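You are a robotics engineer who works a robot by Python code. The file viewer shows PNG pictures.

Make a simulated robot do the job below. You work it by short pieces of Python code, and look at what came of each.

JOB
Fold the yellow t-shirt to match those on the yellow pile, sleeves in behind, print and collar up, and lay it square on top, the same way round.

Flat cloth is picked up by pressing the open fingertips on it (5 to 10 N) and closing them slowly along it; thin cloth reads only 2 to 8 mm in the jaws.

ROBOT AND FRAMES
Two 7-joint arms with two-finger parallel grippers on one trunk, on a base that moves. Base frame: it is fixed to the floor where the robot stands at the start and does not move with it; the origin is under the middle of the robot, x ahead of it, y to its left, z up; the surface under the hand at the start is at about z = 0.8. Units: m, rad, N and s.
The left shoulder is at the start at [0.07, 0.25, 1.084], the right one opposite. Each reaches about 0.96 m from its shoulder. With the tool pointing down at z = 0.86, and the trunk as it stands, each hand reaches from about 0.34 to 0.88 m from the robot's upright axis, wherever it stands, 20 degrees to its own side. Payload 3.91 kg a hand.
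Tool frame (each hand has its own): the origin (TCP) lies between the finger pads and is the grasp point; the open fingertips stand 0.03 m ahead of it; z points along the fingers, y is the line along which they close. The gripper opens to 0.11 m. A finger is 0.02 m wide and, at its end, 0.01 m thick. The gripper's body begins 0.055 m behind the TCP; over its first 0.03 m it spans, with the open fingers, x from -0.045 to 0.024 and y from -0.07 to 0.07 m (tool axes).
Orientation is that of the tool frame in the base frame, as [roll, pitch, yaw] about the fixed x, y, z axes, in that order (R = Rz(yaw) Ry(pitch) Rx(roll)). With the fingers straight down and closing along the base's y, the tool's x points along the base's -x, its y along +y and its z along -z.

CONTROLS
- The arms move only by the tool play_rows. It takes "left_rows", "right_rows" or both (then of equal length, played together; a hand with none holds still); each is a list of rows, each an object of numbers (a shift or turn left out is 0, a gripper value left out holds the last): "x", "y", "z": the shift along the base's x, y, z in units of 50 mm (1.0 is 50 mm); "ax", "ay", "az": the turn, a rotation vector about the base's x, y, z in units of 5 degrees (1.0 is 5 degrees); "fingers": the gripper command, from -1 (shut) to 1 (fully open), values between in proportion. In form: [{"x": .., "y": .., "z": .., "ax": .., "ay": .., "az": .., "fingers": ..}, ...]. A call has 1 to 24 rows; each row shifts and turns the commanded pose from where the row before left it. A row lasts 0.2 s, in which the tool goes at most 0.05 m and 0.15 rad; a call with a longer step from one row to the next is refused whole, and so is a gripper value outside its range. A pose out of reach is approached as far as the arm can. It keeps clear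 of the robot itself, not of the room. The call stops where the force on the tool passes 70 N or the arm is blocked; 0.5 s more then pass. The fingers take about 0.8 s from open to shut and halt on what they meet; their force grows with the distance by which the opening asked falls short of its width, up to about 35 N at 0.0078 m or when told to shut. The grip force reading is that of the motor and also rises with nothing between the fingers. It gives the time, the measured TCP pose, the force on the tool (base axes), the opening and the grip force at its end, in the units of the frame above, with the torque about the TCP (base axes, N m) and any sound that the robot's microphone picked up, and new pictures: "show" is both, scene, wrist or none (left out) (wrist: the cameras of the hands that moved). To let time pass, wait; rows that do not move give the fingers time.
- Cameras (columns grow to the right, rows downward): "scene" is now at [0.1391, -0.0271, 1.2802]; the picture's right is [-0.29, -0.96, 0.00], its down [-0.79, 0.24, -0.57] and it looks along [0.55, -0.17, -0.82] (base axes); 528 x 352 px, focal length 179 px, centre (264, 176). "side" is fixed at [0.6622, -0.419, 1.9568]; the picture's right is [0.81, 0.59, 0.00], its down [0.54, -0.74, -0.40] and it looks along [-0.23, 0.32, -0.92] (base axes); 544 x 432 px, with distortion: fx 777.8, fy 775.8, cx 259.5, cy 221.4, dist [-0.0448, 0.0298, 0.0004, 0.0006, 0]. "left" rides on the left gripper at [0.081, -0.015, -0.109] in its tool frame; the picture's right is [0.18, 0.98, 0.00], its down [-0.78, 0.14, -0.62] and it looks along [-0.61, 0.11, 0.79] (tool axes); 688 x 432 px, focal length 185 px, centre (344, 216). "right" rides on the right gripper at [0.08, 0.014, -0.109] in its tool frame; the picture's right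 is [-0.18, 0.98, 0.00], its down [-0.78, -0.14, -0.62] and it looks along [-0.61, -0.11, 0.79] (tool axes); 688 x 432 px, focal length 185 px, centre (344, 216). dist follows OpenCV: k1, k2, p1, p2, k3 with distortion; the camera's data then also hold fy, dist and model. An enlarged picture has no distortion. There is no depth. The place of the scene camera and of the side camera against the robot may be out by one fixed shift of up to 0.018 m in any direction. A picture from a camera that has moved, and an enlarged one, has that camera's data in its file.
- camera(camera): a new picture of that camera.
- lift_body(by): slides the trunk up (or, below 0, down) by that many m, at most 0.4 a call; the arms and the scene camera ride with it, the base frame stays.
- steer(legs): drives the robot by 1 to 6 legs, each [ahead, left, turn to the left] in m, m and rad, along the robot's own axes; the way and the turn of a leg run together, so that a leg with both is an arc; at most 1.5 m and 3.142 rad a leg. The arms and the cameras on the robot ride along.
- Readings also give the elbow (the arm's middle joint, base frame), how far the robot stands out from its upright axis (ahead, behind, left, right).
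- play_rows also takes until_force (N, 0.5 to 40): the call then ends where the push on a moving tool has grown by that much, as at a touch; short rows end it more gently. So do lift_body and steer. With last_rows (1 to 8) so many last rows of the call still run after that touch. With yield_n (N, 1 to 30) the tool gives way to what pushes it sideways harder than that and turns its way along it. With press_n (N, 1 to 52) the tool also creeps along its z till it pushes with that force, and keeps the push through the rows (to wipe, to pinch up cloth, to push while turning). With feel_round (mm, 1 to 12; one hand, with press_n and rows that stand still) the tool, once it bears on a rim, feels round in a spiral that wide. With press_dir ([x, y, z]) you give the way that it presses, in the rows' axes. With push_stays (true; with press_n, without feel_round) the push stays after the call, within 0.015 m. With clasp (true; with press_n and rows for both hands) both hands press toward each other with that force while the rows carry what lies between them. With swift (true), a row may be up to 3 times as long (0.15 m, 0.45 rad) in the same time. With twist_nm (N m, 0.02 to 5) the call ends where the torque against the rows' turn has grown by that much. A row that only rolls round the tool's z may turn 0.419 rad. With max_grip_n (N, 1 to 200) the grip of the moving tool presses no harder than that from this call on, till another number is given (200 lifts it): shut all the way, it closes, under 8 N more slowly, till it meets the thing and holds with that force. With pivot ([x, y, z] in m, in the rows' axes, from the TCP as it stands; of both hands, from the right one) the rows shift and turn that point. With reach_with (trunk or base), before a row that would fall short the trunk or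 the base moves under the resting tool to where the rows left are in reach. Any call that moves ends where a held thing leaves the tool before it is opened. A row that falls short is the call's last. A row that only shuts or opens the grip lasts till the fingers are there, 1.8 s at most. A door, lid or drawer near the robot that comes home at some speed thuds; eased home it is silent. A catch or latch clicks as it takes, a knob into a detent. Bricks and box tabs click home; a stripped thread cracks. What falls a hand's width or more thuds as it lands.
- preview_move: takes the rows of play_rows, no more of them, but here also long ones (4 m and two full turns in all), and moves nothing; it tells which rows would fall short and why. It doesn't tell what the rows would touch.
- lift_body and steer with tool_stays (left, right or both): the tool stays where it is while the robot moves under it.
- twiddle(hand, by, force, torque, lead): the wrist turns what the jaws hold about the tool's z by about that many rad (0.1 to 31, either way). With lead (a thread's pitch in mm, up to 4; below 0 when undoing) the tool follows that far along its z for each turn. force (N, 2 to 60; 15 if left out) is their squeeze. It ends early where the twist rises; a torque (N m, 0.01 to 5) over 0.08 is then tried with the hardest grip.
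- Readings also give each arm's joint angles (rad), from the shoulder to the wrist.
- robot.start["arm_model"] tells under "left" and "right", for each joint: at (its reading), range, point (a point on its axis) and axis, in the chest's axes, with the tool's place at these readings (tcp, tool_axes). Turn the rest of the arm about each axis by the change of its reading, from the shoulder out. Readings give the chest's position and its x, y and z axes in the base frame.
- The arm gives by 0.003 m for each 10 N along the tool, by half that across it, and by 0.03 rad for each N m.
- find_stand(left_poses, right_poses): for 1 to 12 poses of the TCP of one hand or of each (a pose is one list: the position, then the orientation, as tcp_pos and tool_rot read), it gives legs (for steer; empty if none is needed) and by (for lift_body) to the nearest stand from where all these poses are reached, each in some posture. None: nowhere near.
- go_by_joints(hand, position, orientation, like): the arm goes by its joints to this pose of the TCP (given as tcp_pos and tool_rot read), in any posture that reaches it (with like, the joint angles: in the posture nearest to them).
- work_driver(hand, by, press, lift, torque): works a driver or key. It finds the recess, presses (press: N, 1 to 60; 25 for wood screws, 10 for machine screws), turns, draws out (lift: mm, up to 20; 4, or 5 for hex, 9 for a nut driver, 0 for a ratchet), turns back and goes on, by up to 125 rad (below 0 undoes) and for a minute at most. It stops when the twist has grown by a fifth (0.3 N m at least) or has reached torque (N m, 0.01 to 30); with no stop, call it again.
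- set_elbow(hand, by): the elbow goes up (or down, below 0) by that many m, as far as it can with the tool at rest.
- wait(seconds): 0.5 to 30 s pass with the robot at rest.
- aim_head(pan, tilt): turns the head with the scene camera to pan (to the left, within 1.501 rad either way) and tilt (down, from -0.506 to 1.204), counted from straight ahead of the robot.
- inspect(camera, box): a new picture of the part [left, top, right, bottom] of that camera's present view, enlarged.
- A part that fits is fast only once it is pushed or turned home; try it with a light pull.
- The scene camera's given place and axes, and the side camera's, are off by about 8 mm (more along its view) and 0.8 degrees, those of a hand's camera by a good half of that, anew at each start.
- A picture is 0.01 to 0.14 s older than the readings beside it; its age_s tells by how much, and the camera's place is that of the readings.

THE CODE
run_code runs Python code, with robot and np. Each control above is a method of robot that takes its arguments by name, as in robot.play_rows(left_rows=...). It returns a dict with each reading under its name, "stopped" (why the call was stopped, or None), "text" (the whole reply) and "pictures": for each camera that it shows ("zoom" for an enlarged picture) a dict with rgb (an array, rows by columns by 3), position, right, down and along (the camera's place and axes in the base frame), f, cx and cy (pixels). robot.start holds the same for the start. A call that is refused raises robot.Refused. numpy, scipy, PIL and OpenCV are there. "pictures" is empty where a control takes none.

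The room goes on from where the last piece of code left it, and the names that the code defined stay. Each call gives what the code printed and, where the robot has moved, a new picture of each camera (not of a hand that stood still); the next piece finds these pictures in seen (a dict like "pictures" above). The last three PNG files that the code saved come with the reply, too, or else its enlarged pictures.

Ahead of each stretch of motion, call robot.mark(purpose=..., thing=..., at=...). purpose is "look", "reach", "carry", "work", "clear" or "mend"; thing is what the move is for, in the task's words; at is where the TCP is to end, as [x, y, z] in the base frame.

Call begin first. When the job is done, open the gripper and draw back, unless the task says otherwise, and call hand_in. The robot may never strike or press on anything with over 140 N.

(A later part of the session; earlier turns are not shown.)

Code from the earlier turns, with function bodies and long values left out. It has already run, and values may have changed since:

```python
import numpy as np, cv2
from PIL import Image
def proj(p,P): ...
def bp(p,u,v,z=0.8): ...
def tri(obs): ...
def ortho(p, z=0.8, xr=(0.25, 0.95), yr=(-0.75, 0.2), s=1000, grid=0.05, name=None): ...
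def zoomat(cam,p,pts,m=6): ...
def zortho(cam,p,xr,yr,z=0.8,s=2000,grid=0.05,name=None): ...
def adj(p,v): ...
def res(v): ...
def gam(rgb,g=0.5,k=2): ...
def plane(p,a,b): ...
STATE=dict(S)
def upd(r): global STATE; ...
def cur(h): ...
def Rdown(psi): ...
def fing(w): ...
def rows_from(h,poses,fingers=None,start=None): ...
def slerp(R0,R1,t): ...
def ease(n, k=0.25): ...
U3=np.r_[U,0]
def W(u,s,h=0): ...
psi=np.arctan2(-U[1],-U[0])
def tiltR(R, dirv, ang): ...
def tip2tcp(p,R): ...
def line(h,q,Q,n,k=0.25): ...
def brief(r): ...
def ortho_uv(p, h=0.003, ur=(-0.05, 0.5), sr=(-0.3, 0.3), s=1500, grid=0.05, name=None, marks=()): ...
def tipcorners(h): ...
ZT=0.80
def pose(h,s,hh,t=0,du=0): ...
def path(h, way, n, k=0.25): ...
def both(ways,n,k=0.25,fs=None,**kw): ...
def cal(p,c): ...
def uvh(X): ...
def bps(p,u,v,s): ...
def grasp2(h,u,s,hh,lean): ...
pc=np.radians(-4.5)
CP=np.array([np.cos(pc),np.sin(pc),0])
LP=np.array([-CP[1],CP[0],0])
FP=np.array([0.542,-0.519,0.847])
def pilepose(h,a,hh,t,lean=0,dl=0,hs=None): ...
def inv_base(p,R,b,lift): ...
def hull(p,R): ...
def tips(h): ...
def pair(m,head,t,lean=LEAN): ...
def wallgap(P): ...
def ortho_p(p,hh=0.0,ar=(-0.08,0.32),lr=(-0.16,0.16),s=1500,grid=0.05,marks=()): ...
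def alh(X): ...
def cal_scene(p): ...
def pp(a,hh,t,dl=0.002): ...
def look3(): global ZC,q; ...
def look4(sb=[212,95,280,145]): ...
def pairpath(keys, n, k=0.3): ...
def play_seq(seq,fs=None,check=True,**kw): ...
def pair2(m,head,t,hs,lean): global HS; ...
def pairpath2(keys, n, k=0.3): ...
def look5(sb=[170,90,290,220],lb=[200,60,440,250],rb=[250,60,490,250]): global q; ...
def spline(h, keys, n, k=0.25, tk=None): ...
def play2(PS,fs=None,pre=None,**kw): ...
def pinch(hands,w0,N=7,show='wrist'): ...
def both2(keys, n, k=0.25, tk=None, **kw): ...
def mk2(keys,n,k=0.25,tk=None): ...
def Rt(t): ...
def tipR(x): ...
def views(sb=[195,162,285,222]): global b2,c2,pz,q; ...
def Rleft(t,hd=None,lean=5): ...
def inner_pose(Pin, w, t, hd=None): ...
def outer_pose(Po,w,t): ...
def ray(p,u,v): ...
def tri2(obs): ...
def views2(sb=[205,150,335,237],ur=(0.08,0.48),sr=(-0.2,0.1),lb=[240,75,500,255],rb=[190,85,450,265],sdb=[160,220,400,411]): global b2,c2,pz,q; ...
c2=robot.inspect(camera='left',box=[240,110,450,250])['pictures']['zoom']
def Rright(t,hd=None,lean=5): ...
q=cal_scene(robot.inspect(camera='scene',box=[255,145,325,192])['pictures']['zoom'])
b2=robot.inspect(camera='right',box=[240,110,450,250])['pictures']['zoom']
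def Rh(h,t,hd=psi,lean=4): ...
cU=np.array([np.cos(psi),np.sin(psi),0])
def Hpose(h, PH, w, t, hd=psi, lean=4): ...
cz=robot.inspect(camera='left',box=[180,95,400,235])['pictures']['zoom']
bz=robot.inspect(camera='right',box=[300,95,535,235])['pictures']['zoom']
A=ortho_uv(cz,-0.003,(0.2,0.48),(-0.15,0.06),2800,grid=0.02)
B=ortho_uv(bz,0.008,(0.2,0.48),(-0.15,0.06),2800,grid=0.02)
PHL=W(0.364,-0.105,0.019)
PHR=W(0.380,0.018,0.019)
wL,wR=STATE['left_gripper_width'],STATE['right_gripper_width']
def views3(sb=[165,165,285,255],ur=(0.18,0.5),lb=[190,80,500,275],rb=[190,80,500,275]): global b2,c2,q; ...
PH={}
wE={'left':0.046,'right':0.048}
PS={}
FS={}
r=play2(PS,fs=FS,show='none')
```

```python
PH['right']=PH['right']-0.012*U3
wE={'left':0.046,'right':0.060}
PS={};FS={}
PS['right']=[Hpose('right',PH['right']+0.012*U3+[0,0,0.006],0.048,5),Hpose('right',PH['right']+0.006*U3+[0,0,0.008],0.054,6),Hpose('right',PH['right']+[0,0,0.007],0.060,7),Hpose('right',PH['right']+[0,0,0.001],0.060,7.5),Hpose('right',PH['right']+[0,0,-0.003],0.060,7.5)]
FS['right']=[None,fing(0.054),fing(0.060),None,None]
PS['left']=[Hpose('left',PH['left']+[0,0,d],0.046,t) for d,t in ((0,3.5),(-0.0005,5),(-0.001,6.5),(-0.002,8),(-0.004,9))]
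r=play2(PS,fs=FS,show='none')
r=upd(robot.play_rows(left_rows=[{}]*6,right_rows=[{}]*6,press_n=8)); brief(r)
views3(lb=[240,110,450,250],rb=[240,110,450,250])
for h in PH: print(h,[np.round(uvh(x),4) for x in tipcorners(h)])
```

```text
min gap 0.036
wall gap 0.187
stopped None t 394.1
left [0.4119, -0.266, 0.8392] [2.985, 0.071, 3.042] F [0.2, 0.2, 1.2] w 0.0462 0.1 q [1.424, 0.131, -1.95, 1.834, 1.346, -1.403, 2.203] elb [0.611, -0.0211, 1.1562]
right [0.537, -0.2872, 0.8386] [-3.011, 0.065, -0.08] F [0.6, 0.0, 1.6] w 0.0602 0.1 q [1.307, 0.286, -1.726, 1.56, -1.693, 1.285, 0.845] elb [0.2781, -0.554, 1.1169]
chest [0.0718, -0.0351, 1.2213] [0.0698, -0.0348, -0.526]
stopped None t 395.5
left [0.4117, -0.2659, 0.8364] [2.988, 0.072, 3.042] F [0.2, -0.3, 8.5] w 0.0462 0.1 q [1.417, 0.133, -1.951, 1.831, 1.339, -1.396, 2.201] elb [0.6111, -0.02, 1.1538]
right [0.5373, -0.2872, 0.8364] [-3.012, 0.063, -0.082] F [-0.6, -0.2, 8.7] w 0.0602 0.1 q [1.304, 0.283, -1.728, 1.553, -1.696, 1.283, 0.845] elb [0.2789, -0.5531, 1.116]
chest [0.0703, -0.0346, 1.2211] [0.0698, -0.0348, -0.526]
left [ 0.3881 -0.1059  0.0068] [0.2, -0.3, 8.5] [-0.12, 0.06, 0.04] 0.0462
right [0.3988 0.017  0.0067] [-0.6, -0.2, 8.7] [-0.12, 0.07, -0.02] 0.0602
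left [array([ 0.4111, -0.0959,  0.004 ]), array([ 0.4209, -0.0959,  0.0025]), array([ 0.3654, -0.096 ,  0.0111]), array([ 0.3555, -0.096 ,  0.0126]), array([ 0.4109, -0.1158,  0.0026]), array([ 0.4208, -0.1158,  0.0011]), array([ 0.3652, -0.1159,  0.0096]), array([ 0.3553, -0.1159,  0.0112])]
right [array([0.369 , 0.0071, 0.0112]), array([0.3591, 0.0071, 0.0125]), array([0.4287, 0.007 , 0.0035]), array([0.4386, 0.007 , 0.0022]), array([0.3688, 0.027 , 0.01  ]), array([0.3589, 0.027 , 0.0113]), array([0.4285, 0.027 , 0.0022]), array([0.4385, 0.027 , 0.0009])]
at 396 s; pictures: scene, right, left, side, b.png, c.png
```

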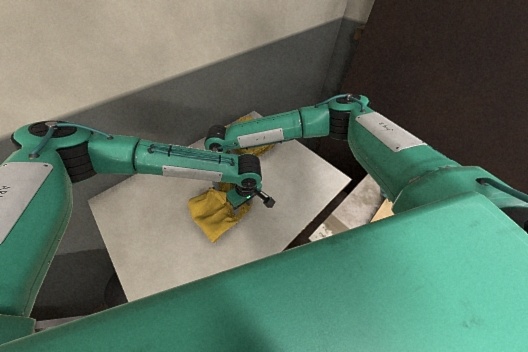

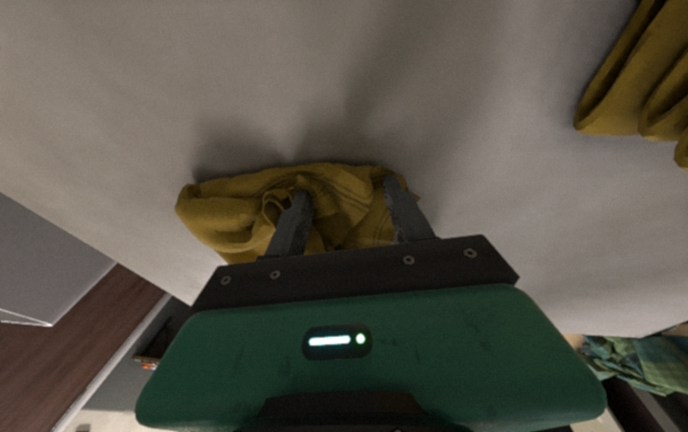

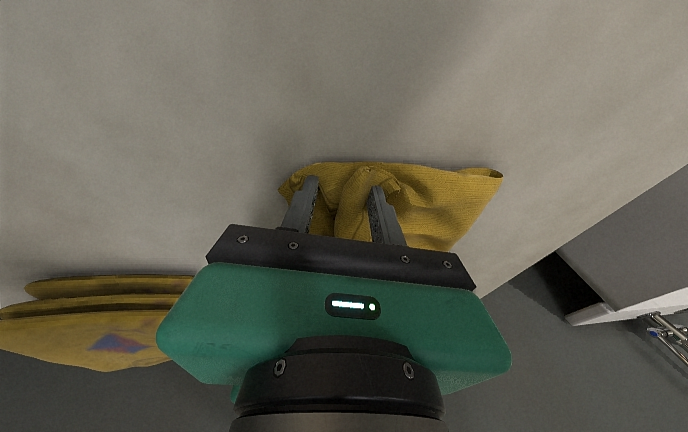

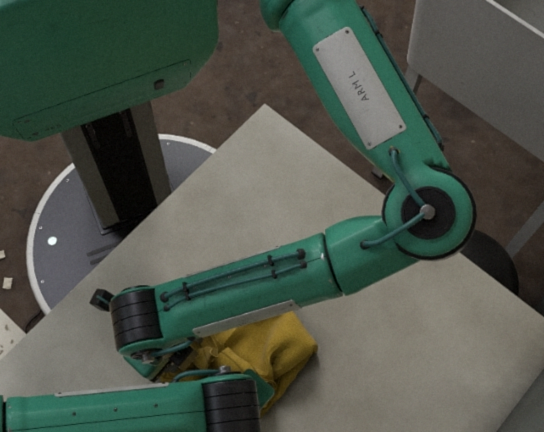

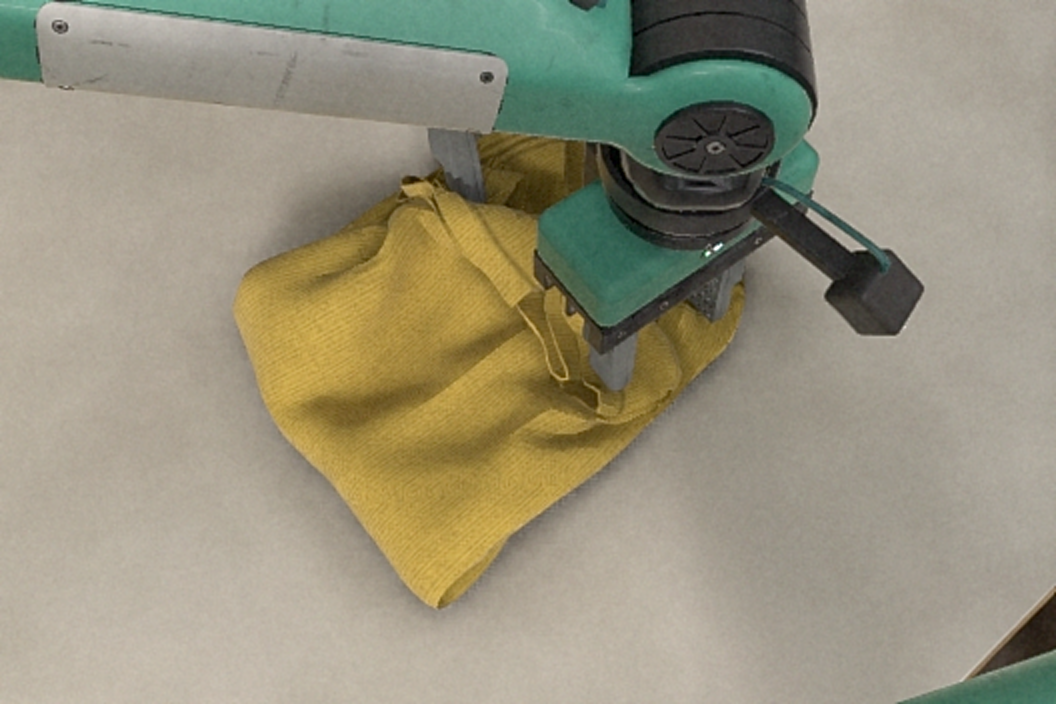

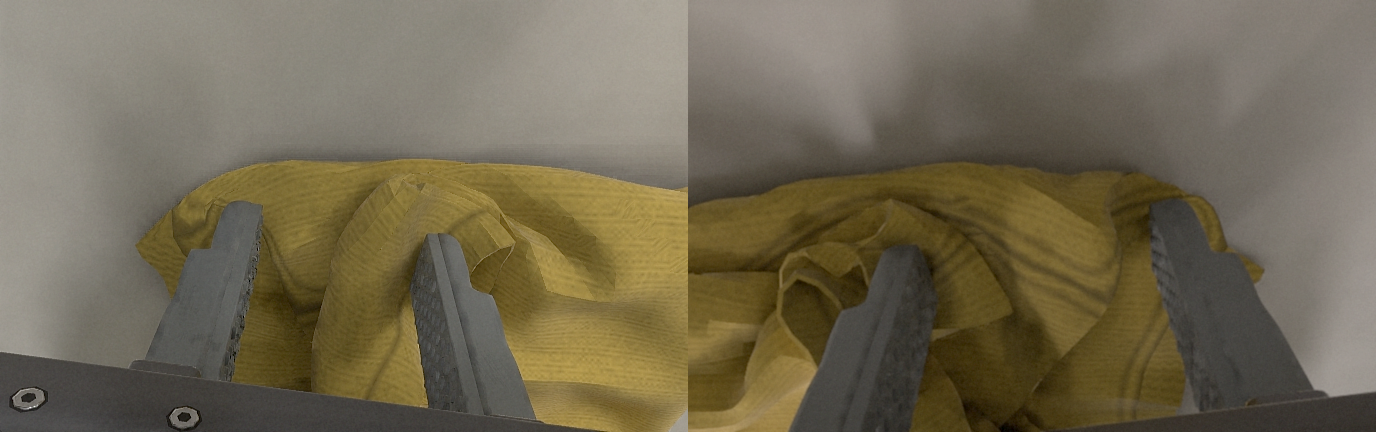

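```python
PS={};FS={}
for h,w0,dh in (('left',0.046,0.0081),('right',0.060,0.0086)):
    p_,R_=cur(h); y_=R_[:,1]*np.sign(R_[:,1]@cU); P=tips(h)+y_*STATE[h+'_gripper_width']/2
    ws=np.linspace(w0,0.014,9)[1:]; ws=np.r_[ws,0.011]
    ts=np.minimum(np.degrees(np.arcsin(dh/(ws+0.01))),19)
    PS[h]=[Hpose(h,P,w,t) for w,t in zip(ws,ts)]; FS[h]=[None]+[fing(w) for w in ws[:-1]]
rows={h+'_rows':rows_from(h,PS[h],FS[h])+[{'fingers':-1},{}] for h in PS}
print(robot.preview_move(**rows)['text'][:200])
r=upd(robot.play_rows(**rows,press_n=8)); brief(r)
views3(lb=[240,110,450,250],rb=[240,110,450,250])
```

```text
every row is in reach
stopped None t 402.7
left [0.4125, -0.253, 0.8372] [2.806, 0.066, 3.021] F [0.1, 0.2, 8.1] w 0.0089 34.4 q [1.419, 0.082, -1.965, 1.765, 1.459, -1.524, 2.15] elb [0.6021, -0.0391, 1.1529]
right [0.5392, -0.2688, 0.8355] [-2.805, 0.073, -0.061] F [0.4, -1.8, 7.9] w 0.008 17.5 q [1.232, 0.314, -1.648, 1.531, -1.588, 1.203, 0.721] elb [0.2641, -0.558, 1.092]
chest [0.0704, -0.0351, 1.221] [0.0698, -0.0348, -0.526]
left [ 0.37   -0.1063  0.0089] [0.1, 0.2, 8.1] [0.05, 0.04, 0.07] 0.0089
right [0.3743 0.0168 0.0073] [0.4, -1.8, 7.9] [-0.05, 0.15, 0.06] 0.008
at 403 s; pictures: scene, right, left, side, b.png, c.png
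```

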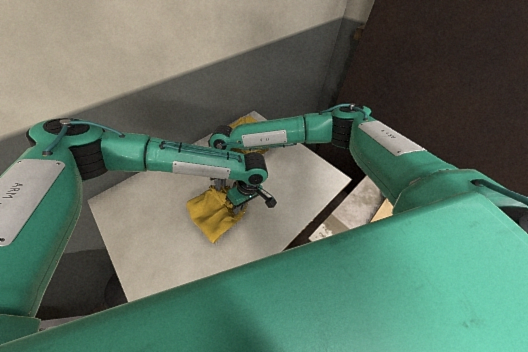

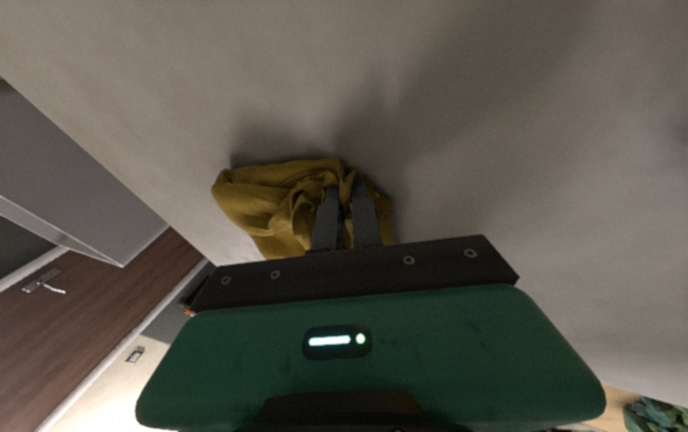

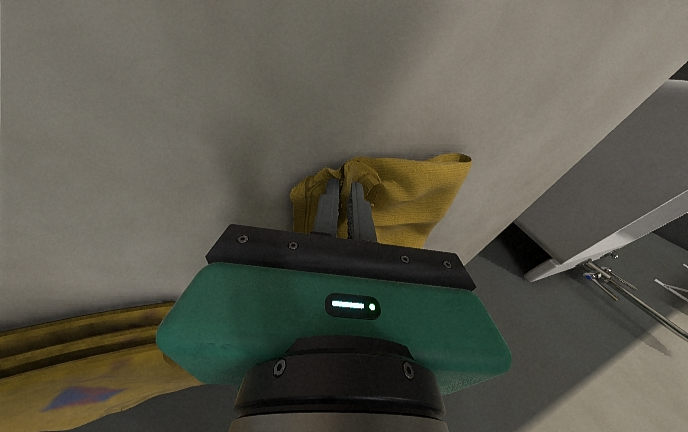

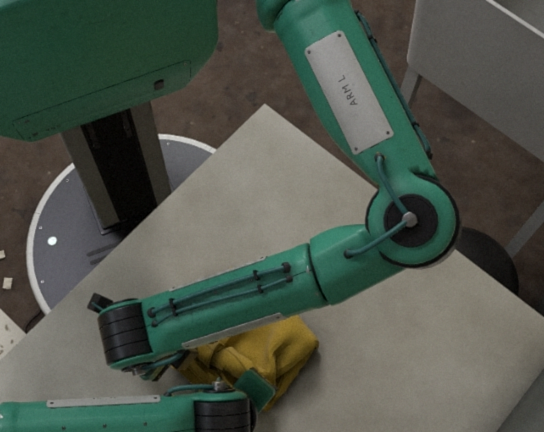

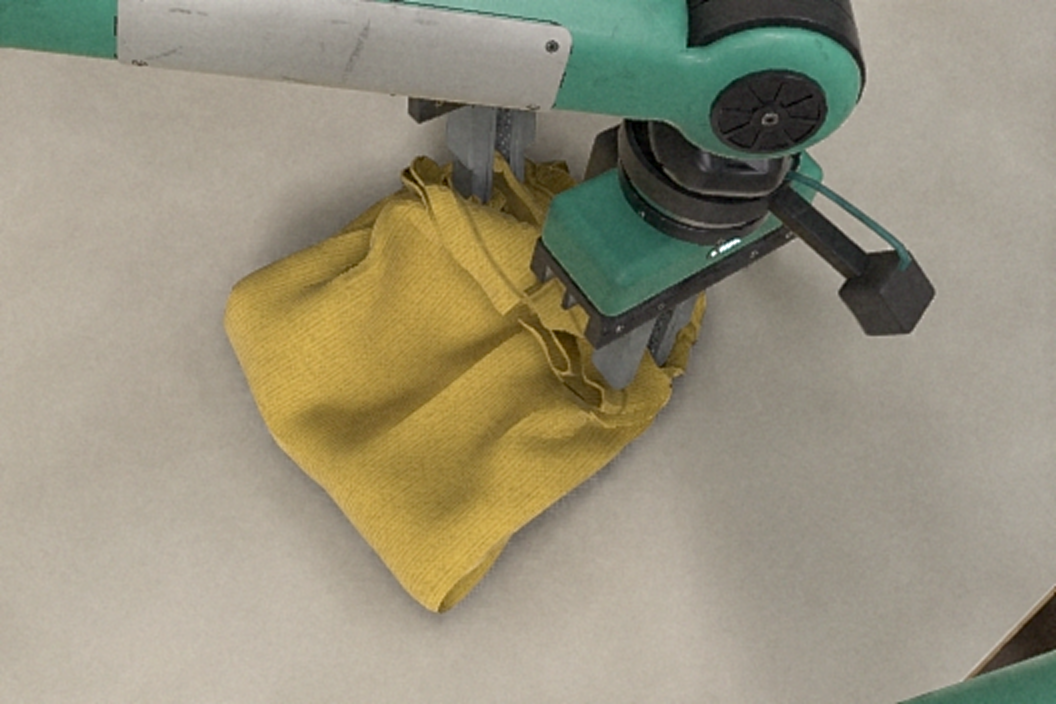

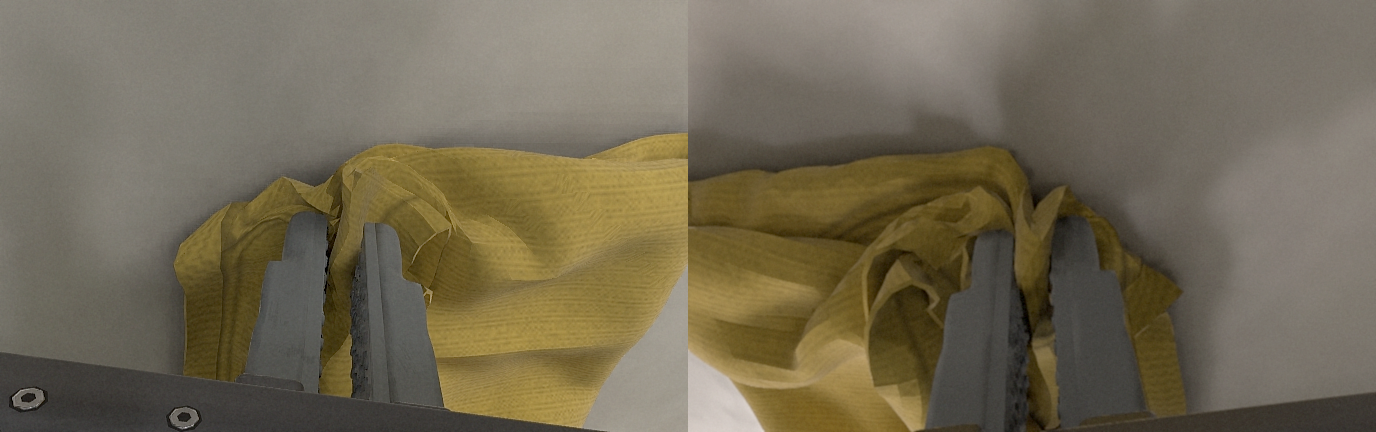

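```python
robot.mark(purpose='carry',thing='folded yellow t-shirt',at=[float(x) for x in W(0.35,-0.045,0.095)])
PS={h:spline(h,[(tips(h)-0.004*U3+[0,0,0.025],Rh(h,17)),(tips(h)-0.018*U3+[0,0,0.06],Rh(h,12))],7) for h in ('left','right')}
r=play2(PS,show='none')
if r: views3(lb=[250,110,470,250],rb=[220,110,440,250])
```

```text
min gap 0.036
wall gap 0.186
stopped None t 405.2
left [0.4154, -0.231, 0.8944] [2.935, 0.068, 3.037] F [0.2, 0.1, -0.8] w 0.0084 33.3 q [1.496, 0.206, -1.885, 1.972, 1.436, -1.504, 2.225] elb [0.6261, 0.0039, 1.1859]
right [0.5406, -0.2462, 0.8932] [-2.93, 0.066, -0.079] F [0.6, 0.4, -0.2] w 0.0078 16.1 q [1.346, 0.258, -1.653, 1.614, -1.616, 1.314, 0.901] elb [0.2891, -0.5481, 1.1321]
chest [0.0721, -0.035, 1.2212] [0.0698, -0.0348, -0.526]
left [ 0.3515 -0.1054  0.0651] [0.2, 0.1, -0.8] [-0.02, 0.05, 0.03] 0.0084
right [0.3552 0.0165 0.0639] [0.6, 0.4, -0.2] [-0.02, 0.09, 0.02] 0.0078
at 406 s; pictures: scene, right, left, side, b.png, c.png
```

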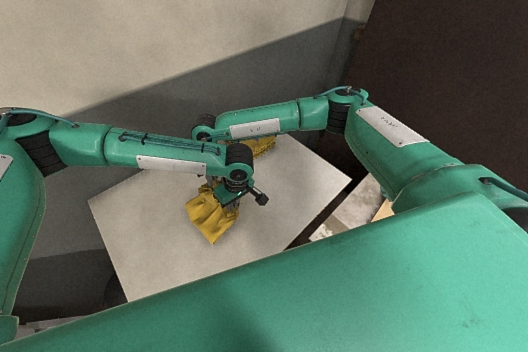

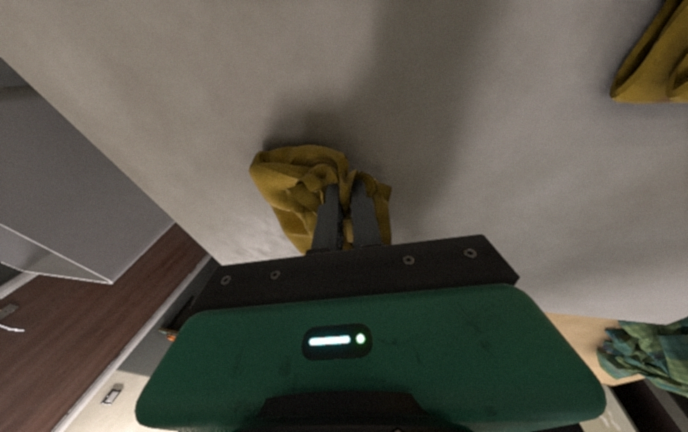

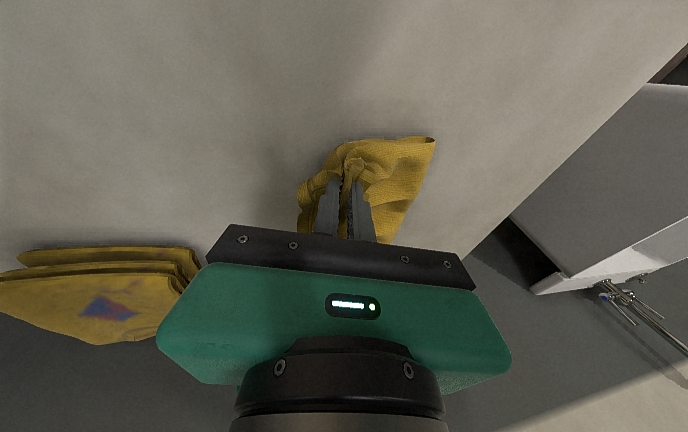

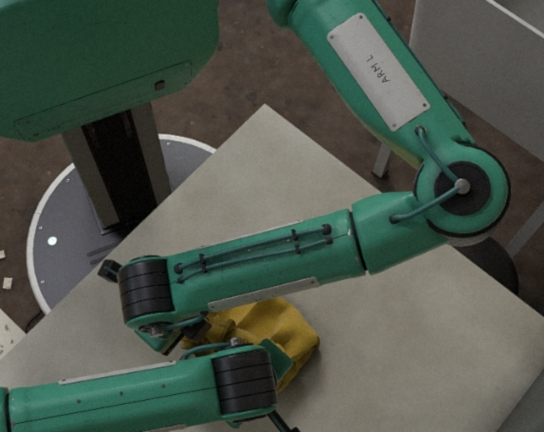

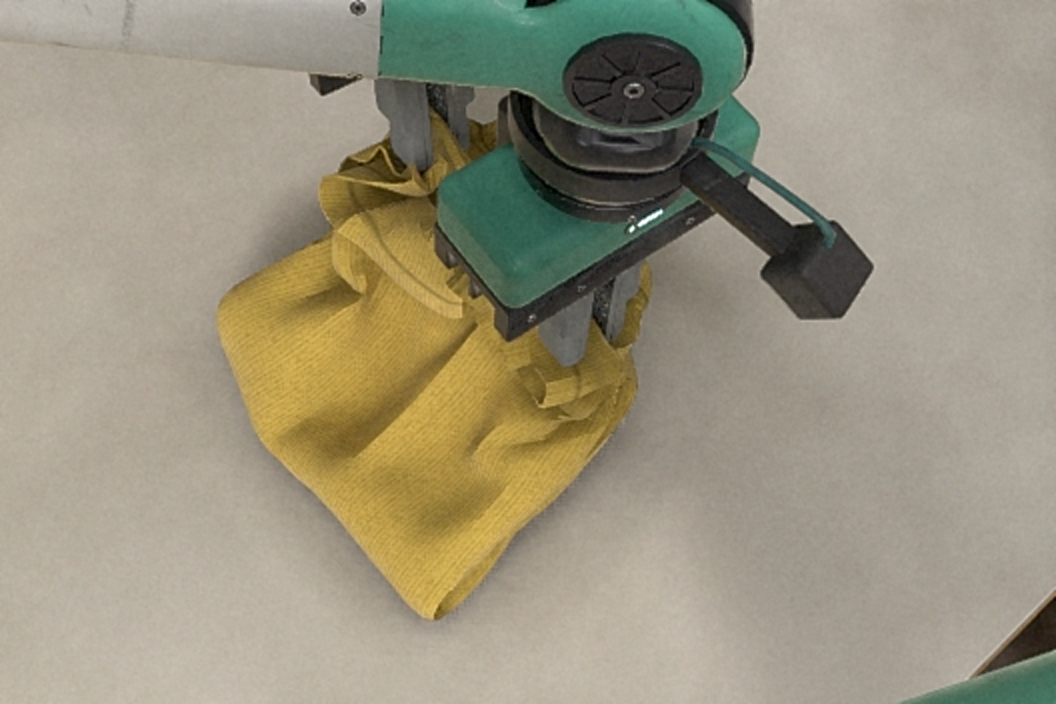

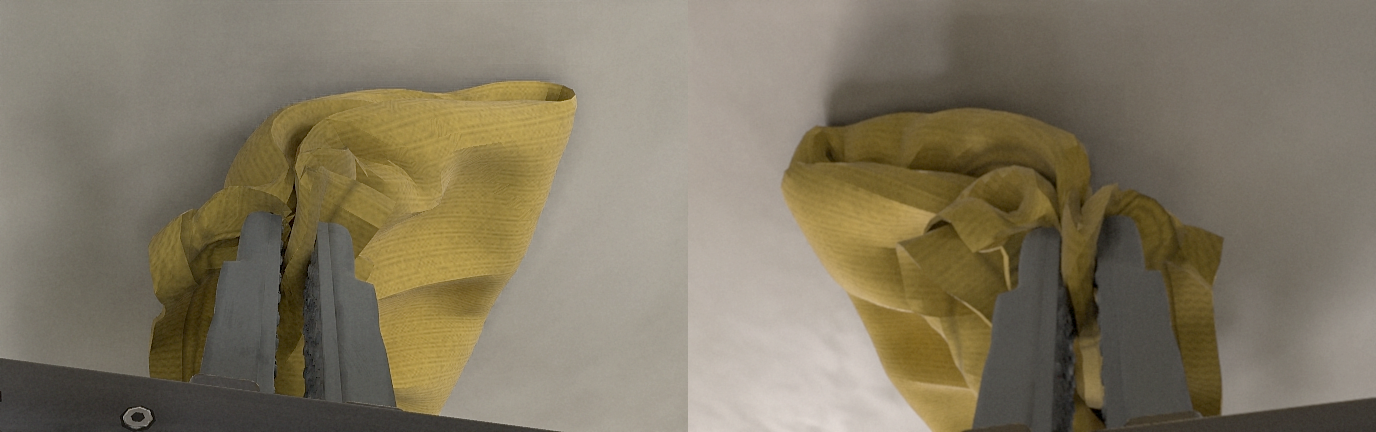

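```python
hsC=0.0612
robot.mark(purpose='carry',thing='folded yellow t-shirt',at=[float(x) for x in FP+0.14*CP+[0,0,0.055]])
KP=[pair2(W(0.325,-0.047,0.125),psi,6,hsC,4),pair2(W(0.32,-0.055,0.185),psi-np.radians(6),0,hsC,4)]
PS={h:spline(h,[tipR(k[h]) for k in KP],8) for h in ('left','right')}
r=play2(PS,show='none')
if r: views3(sb=[150,140,285,230],lb=[250,110,470,250],rb=[220,110,440,250])
def ppose(a,hh,t,dl=0.002,hs=None,lean=4): return pair2(FP+a*CP+dl*LP+[0,0,hh],pc,t,hs or hsC,lean)
base=[pair2(W(0.45,-0.03,0.19),psi-np.radians(45),0,hsC,4),ppose(-0.02,0.14,0),ppose(0.08,0.09,5)]
for a,t in [(0.145,0),(0.145,5),(0.17,5),(0.17,10),(0.17,15),(0.2,20),(0.235,25),(0.235,32)]:
    seq=base+[ppose(a,0.025,t)]
    print(a,t,round(min(wallgap(hull(*seq[-1][h])) for h in seq[-1]),3),robot.preview_move(**{h+'_rows':rows_from(h,[s[h] for s in seq]) for h in ('left','right')})['text'][:330])
```

```text
min gap 0.034
wall gap 0.188
stopped None t 408.0
left [0.4095, -0.1857, 1.0158] [3.134, 0.068, 2.948] F [0.2, 0.4, -1.0] w 0.0084 33.7 q [1.679, 0.408, -1.709, 2.281, 1.531, -1.482, 2.208] elb [0.6468, 0.082, 1.2571]
right [0.5336, -0.2108, 1.0149] [3.138, 0.073, -0.196] F [0.0, 0.1, -0.6] w 0.0078 15.8 q [1.567, 0.134, -1.597, 1.674, -1.515, 1.573, 1.206] elb [0.33, -0.5141, 1.217]
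chest [0.0722, -0.0343, 1.2186] [0.0698, -0.0348, -0.526]
left [ 0.313  -0.1154  0.1859] [0.2, 0.4, -1.0] [-0.04, 0.02, 0.06] 0.0084
right [0.3268 0.0062 0.185 ] [0.0, 0.1, -0.6] [0.04, 0.0, 0.01] 0.0078
0.145 0 0.034 every row is in reach
0.145 5 0.042 every row is in reach
0.17 5 0.017 every row is in reach
0.17 10 0.025 every row is in reach
0.17 15 0.035 every row is in reach
0.2 20 0.014 every row is in reach
0.235 25 -0.01 every row is in reach
0.235 32 0.005 every row is in reach
at 410 s; pictures: scene, right, left, side, b.png, c.png
```

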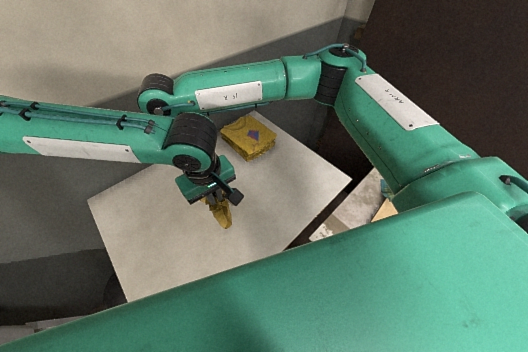

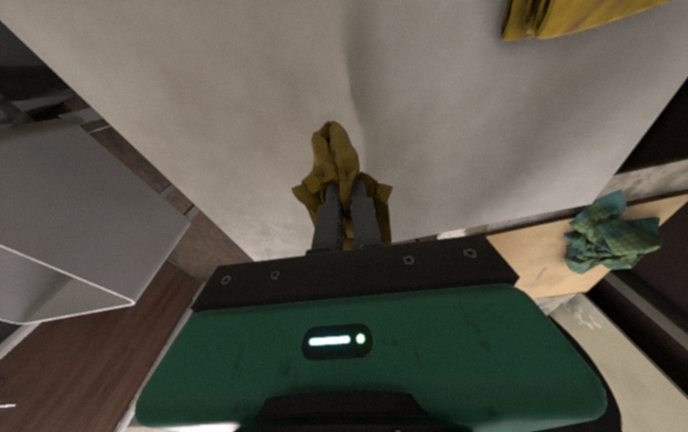

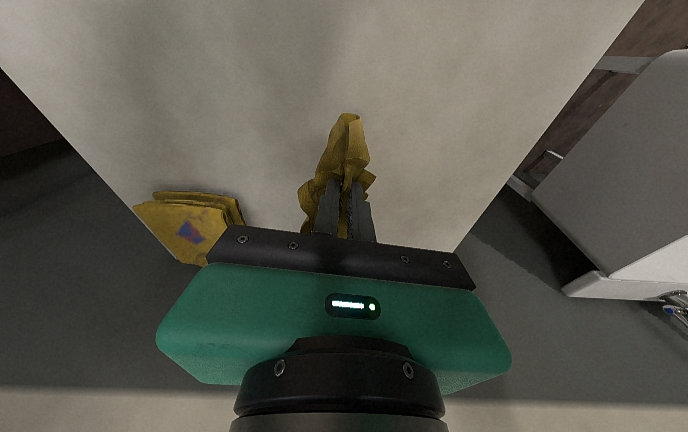

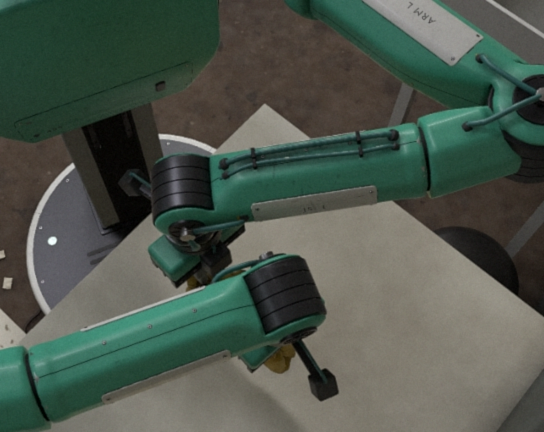

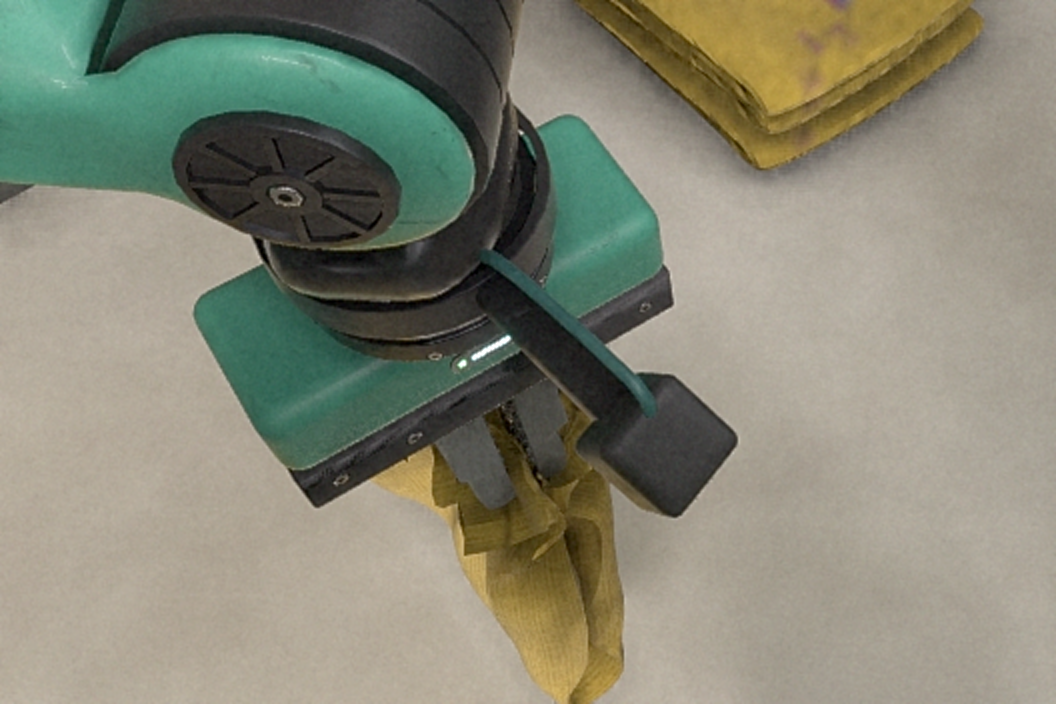

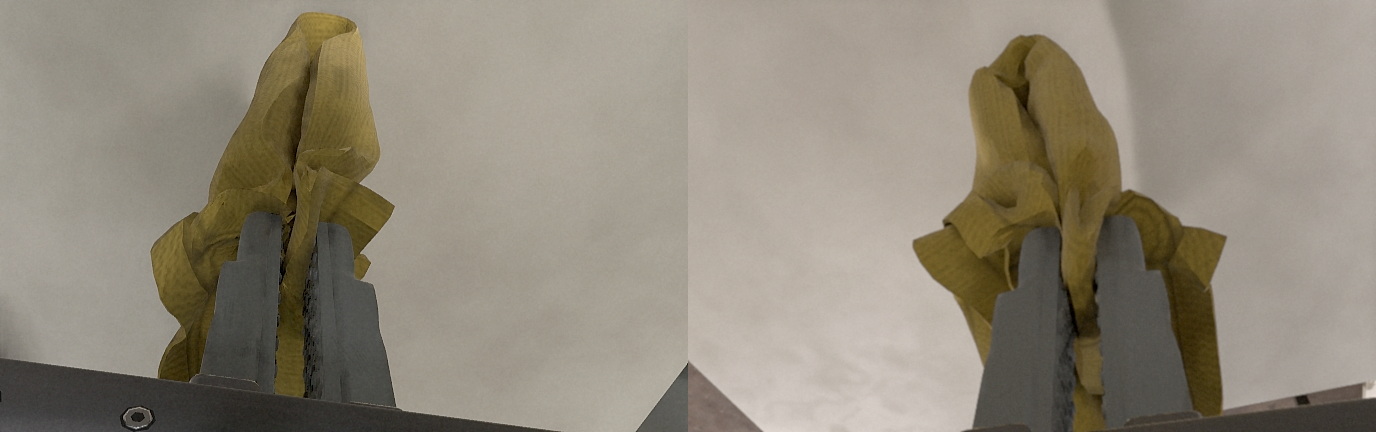

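```python
m0=(tips('left')+tips('right'))/2
hdP=pc+np.radians(2.5)
keys=[(m0,psi-np.radians(6),0,hsC,4),(W(0.45,-0.04,0.218),psi-np.radians(45),0,hsC,4),(FP-0.04*CP+0.02*LP+[0,0,0.168],hdP+np.radians(8),0,hsC,4),(FP-0.025*CP+0.0*LP+[0,0,0.14],hdP,0,hsC,4)]
seq=pairpath2(keys,21,0.3)
r=play_seq(seq,show='none')
def viewsP(sb=[195,85,315,185],lb=[190,60,500,255],rb=[190,60,500,255],hh=0.008):
    global q,c2,b2
    q=cal_scene(robot.inspect(camera='scene',box=sb)['pictures']['zoom']); Image.fromarray(gam(q['rgb'],0.8,2)).save('b.png')
    c2=robot.inspect(camera='left',box=lb)['pictures']['zoom']; b2=robot.inspect(camera='right',box=rb)['pictures']['zoom']
    Image.fromarray(gam(np.hstack([c2['rgb'],b2['rgb']]),0.65,1)).save('c.png')
    Image.fromarray(np.hstack([ortho_p(c2,hh-0.011),ortho_p(q,hh),ortho_p(b2,hh)])).save('a.png')
    for h in ('left','right'): print(h,alh(tips(h)),STATE[h+'_wrist_force'],STATE[h+'_torque'],STATE[h+'_gripper_width'])
if r: viewsP(lb=[60,40,440,278],rb=[250,40,630,278])
```

```text
stopped None t 415.0
left [0.5188, -0.4542, 1.0166] [-3.136, 0.072, 1.539] F [-0.1, 0.0, -0.6] w 0.0078 32.1 q [1.593, -0.009, -1.634, 1.285, 1.595, -1.443, 0.218] elb [0.588, -0.073, 1.229]
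right [0.5153, -0.5802, 1.0165] [-3.14, 0.064, -1.602] F [0.2, 0.3, -0.1] w 0.0074 14.7 q [1.573, 0.723, -1.602, 1.492, -1.51, 1.518, 1.841] elb [0.146, -0.6569, 1.221]
chest [0.0717, -0.0369, 1.2206] [0.0698, -0.0348, -0.526]
left [-0.0283  0.0606  0.1397] [-0.1, 0.0, -0.6] [-0.04, 0.02, 0.13] 0.0078
right [-0.0219 -0.0612  0.1396] [0.2, 0.3, -0.1] [0.0, 0.01, 0.05] 0.0074
at 415 s; pictures: scene, right, left, side, b.png, c.png, a.png
```

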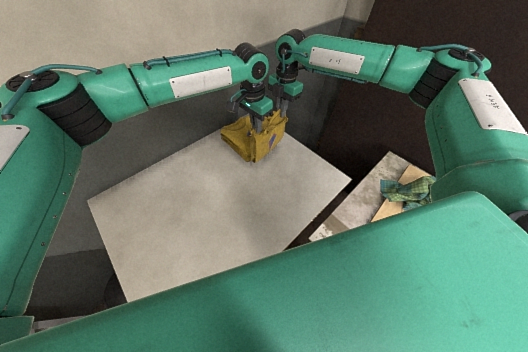

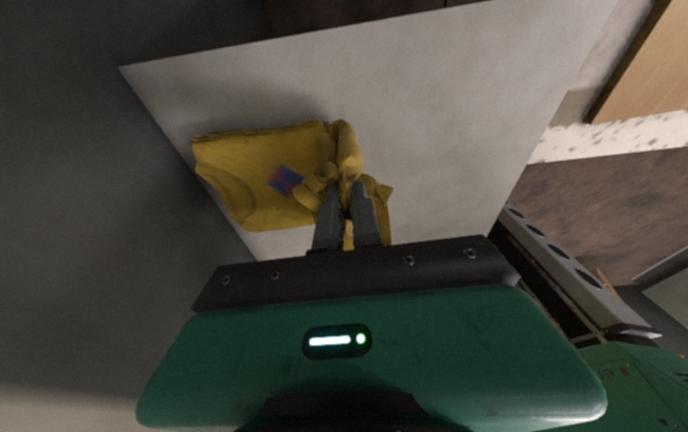

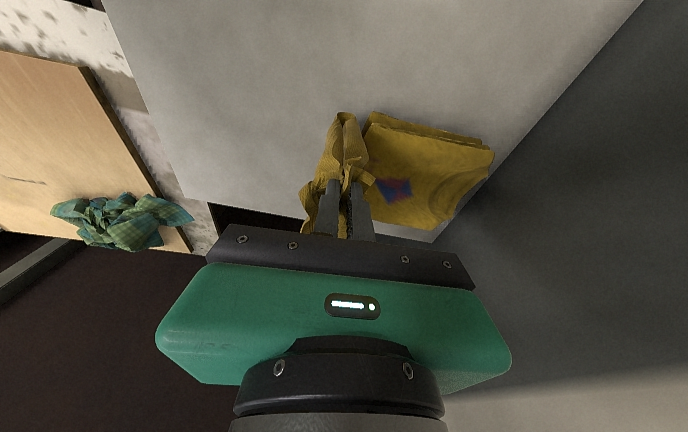

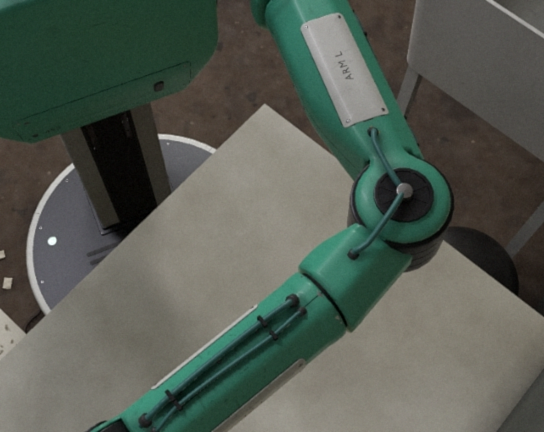

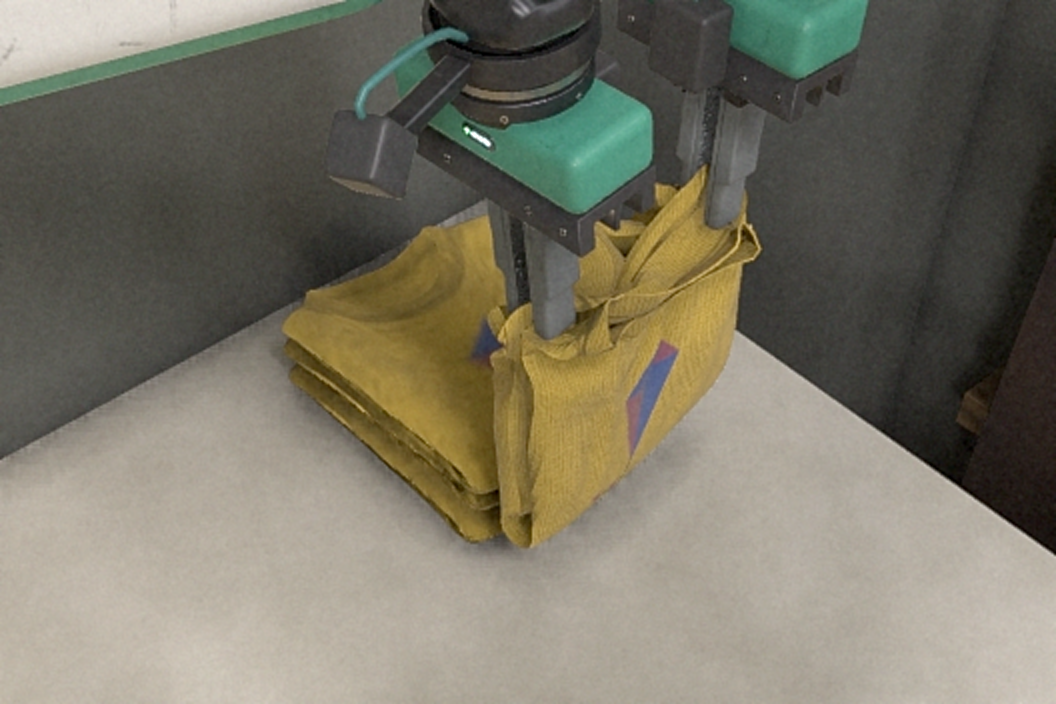

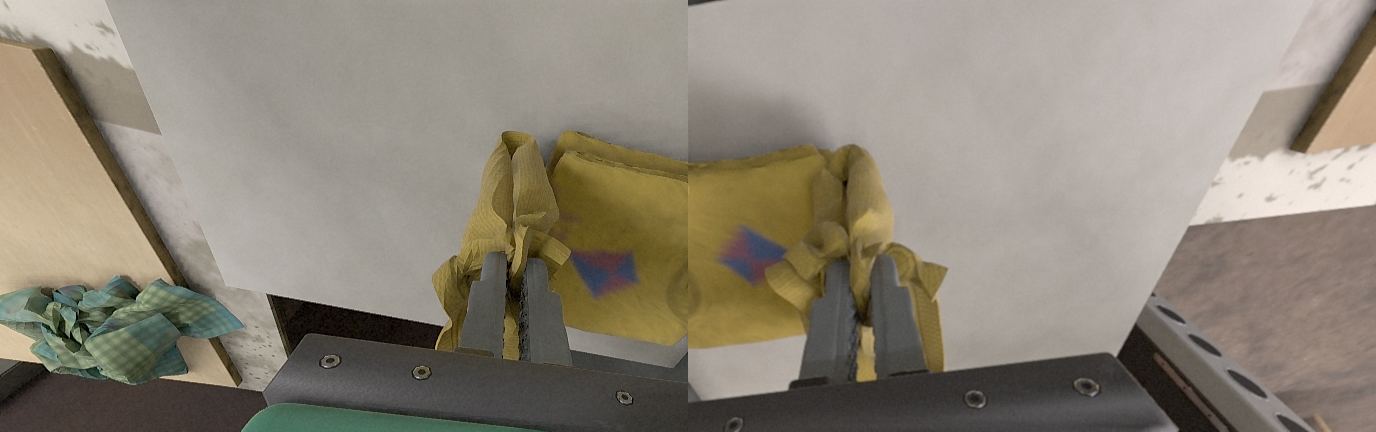

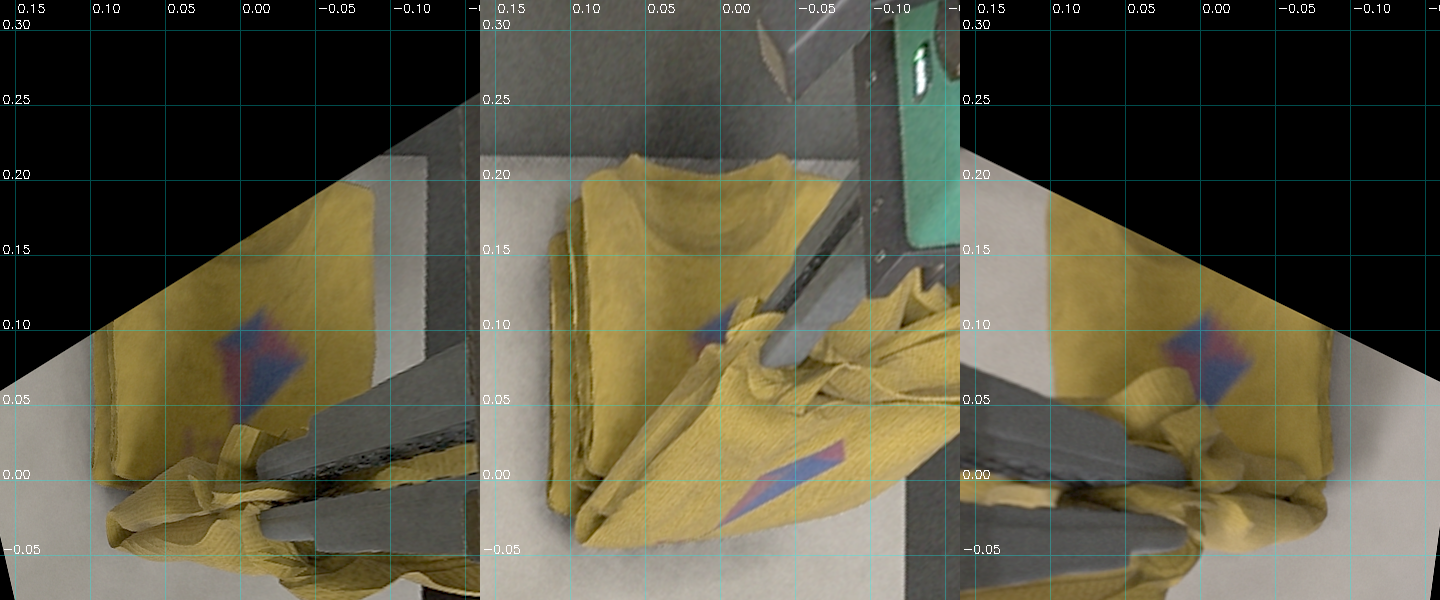

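```python
m0=(tips('left')+tips('right'))/2
hdQ=pc-np.radians(1)
def PP(a,hh,dl=0.003): return FP+a*CP+dl*LP+[0,0,hh]
keys=[(m0,hdP,0,hsC,4),(PP(0.0,0.124,0.001),pc+np.radians(1),0,hsC,4),(PP(0.05,0.098,0.002),hdQ,0,hsC,4),(PP(0.095,0.064),hdQ,0,0.062,4),(PP(0.123,0.04),hdQ,0,0.0625,4)]
seq=pairpath2(keys,15,0.25)
r=play_seq(seq,show='none')
if r: viewsP(lb=[180,90,480,278],rb=[210,90,510,278],hh=0.015)
```

```text
stopped None t 418.5
left [0.6713, -0.4618, 0.9169] [-3.138, 0.066, 1.471] F [-0.5, 0.0, 0.0] w 0.0078 31.8 q [1.438, -0.073, -1.655, 0.742, 1.557, -1.356, -0.323] elb [0.569, -0.0929, 1.166]
right [0.6583, -0.5892, 0.9173] [3.14, 0.073, -1.667] F [-0.1, 0.6, 0.8] w 0.0074 15.1 q [1.436, 0.283, -1.611, 0.747, -1.532, 1.419, 1.599] elb [0.2889, -0.5579, 1.167]
chest [0.0723, -0.0364, 1.2194] [0.0698, -0.0348, -0.526]
left [0.1243 0.0652 0.04  ] [-0.5, 0.0, 0.0] [-0.06, 0.06, 0.12] 0.0078
right [ 0.1214 -0.0587  0.0404] [-0.1, 0.6, 0.8] [0.02, 0.08, 0.04] 0.0074
at 419 s; pictures: scene, right, left, side, b.png, c.png, a.png
```

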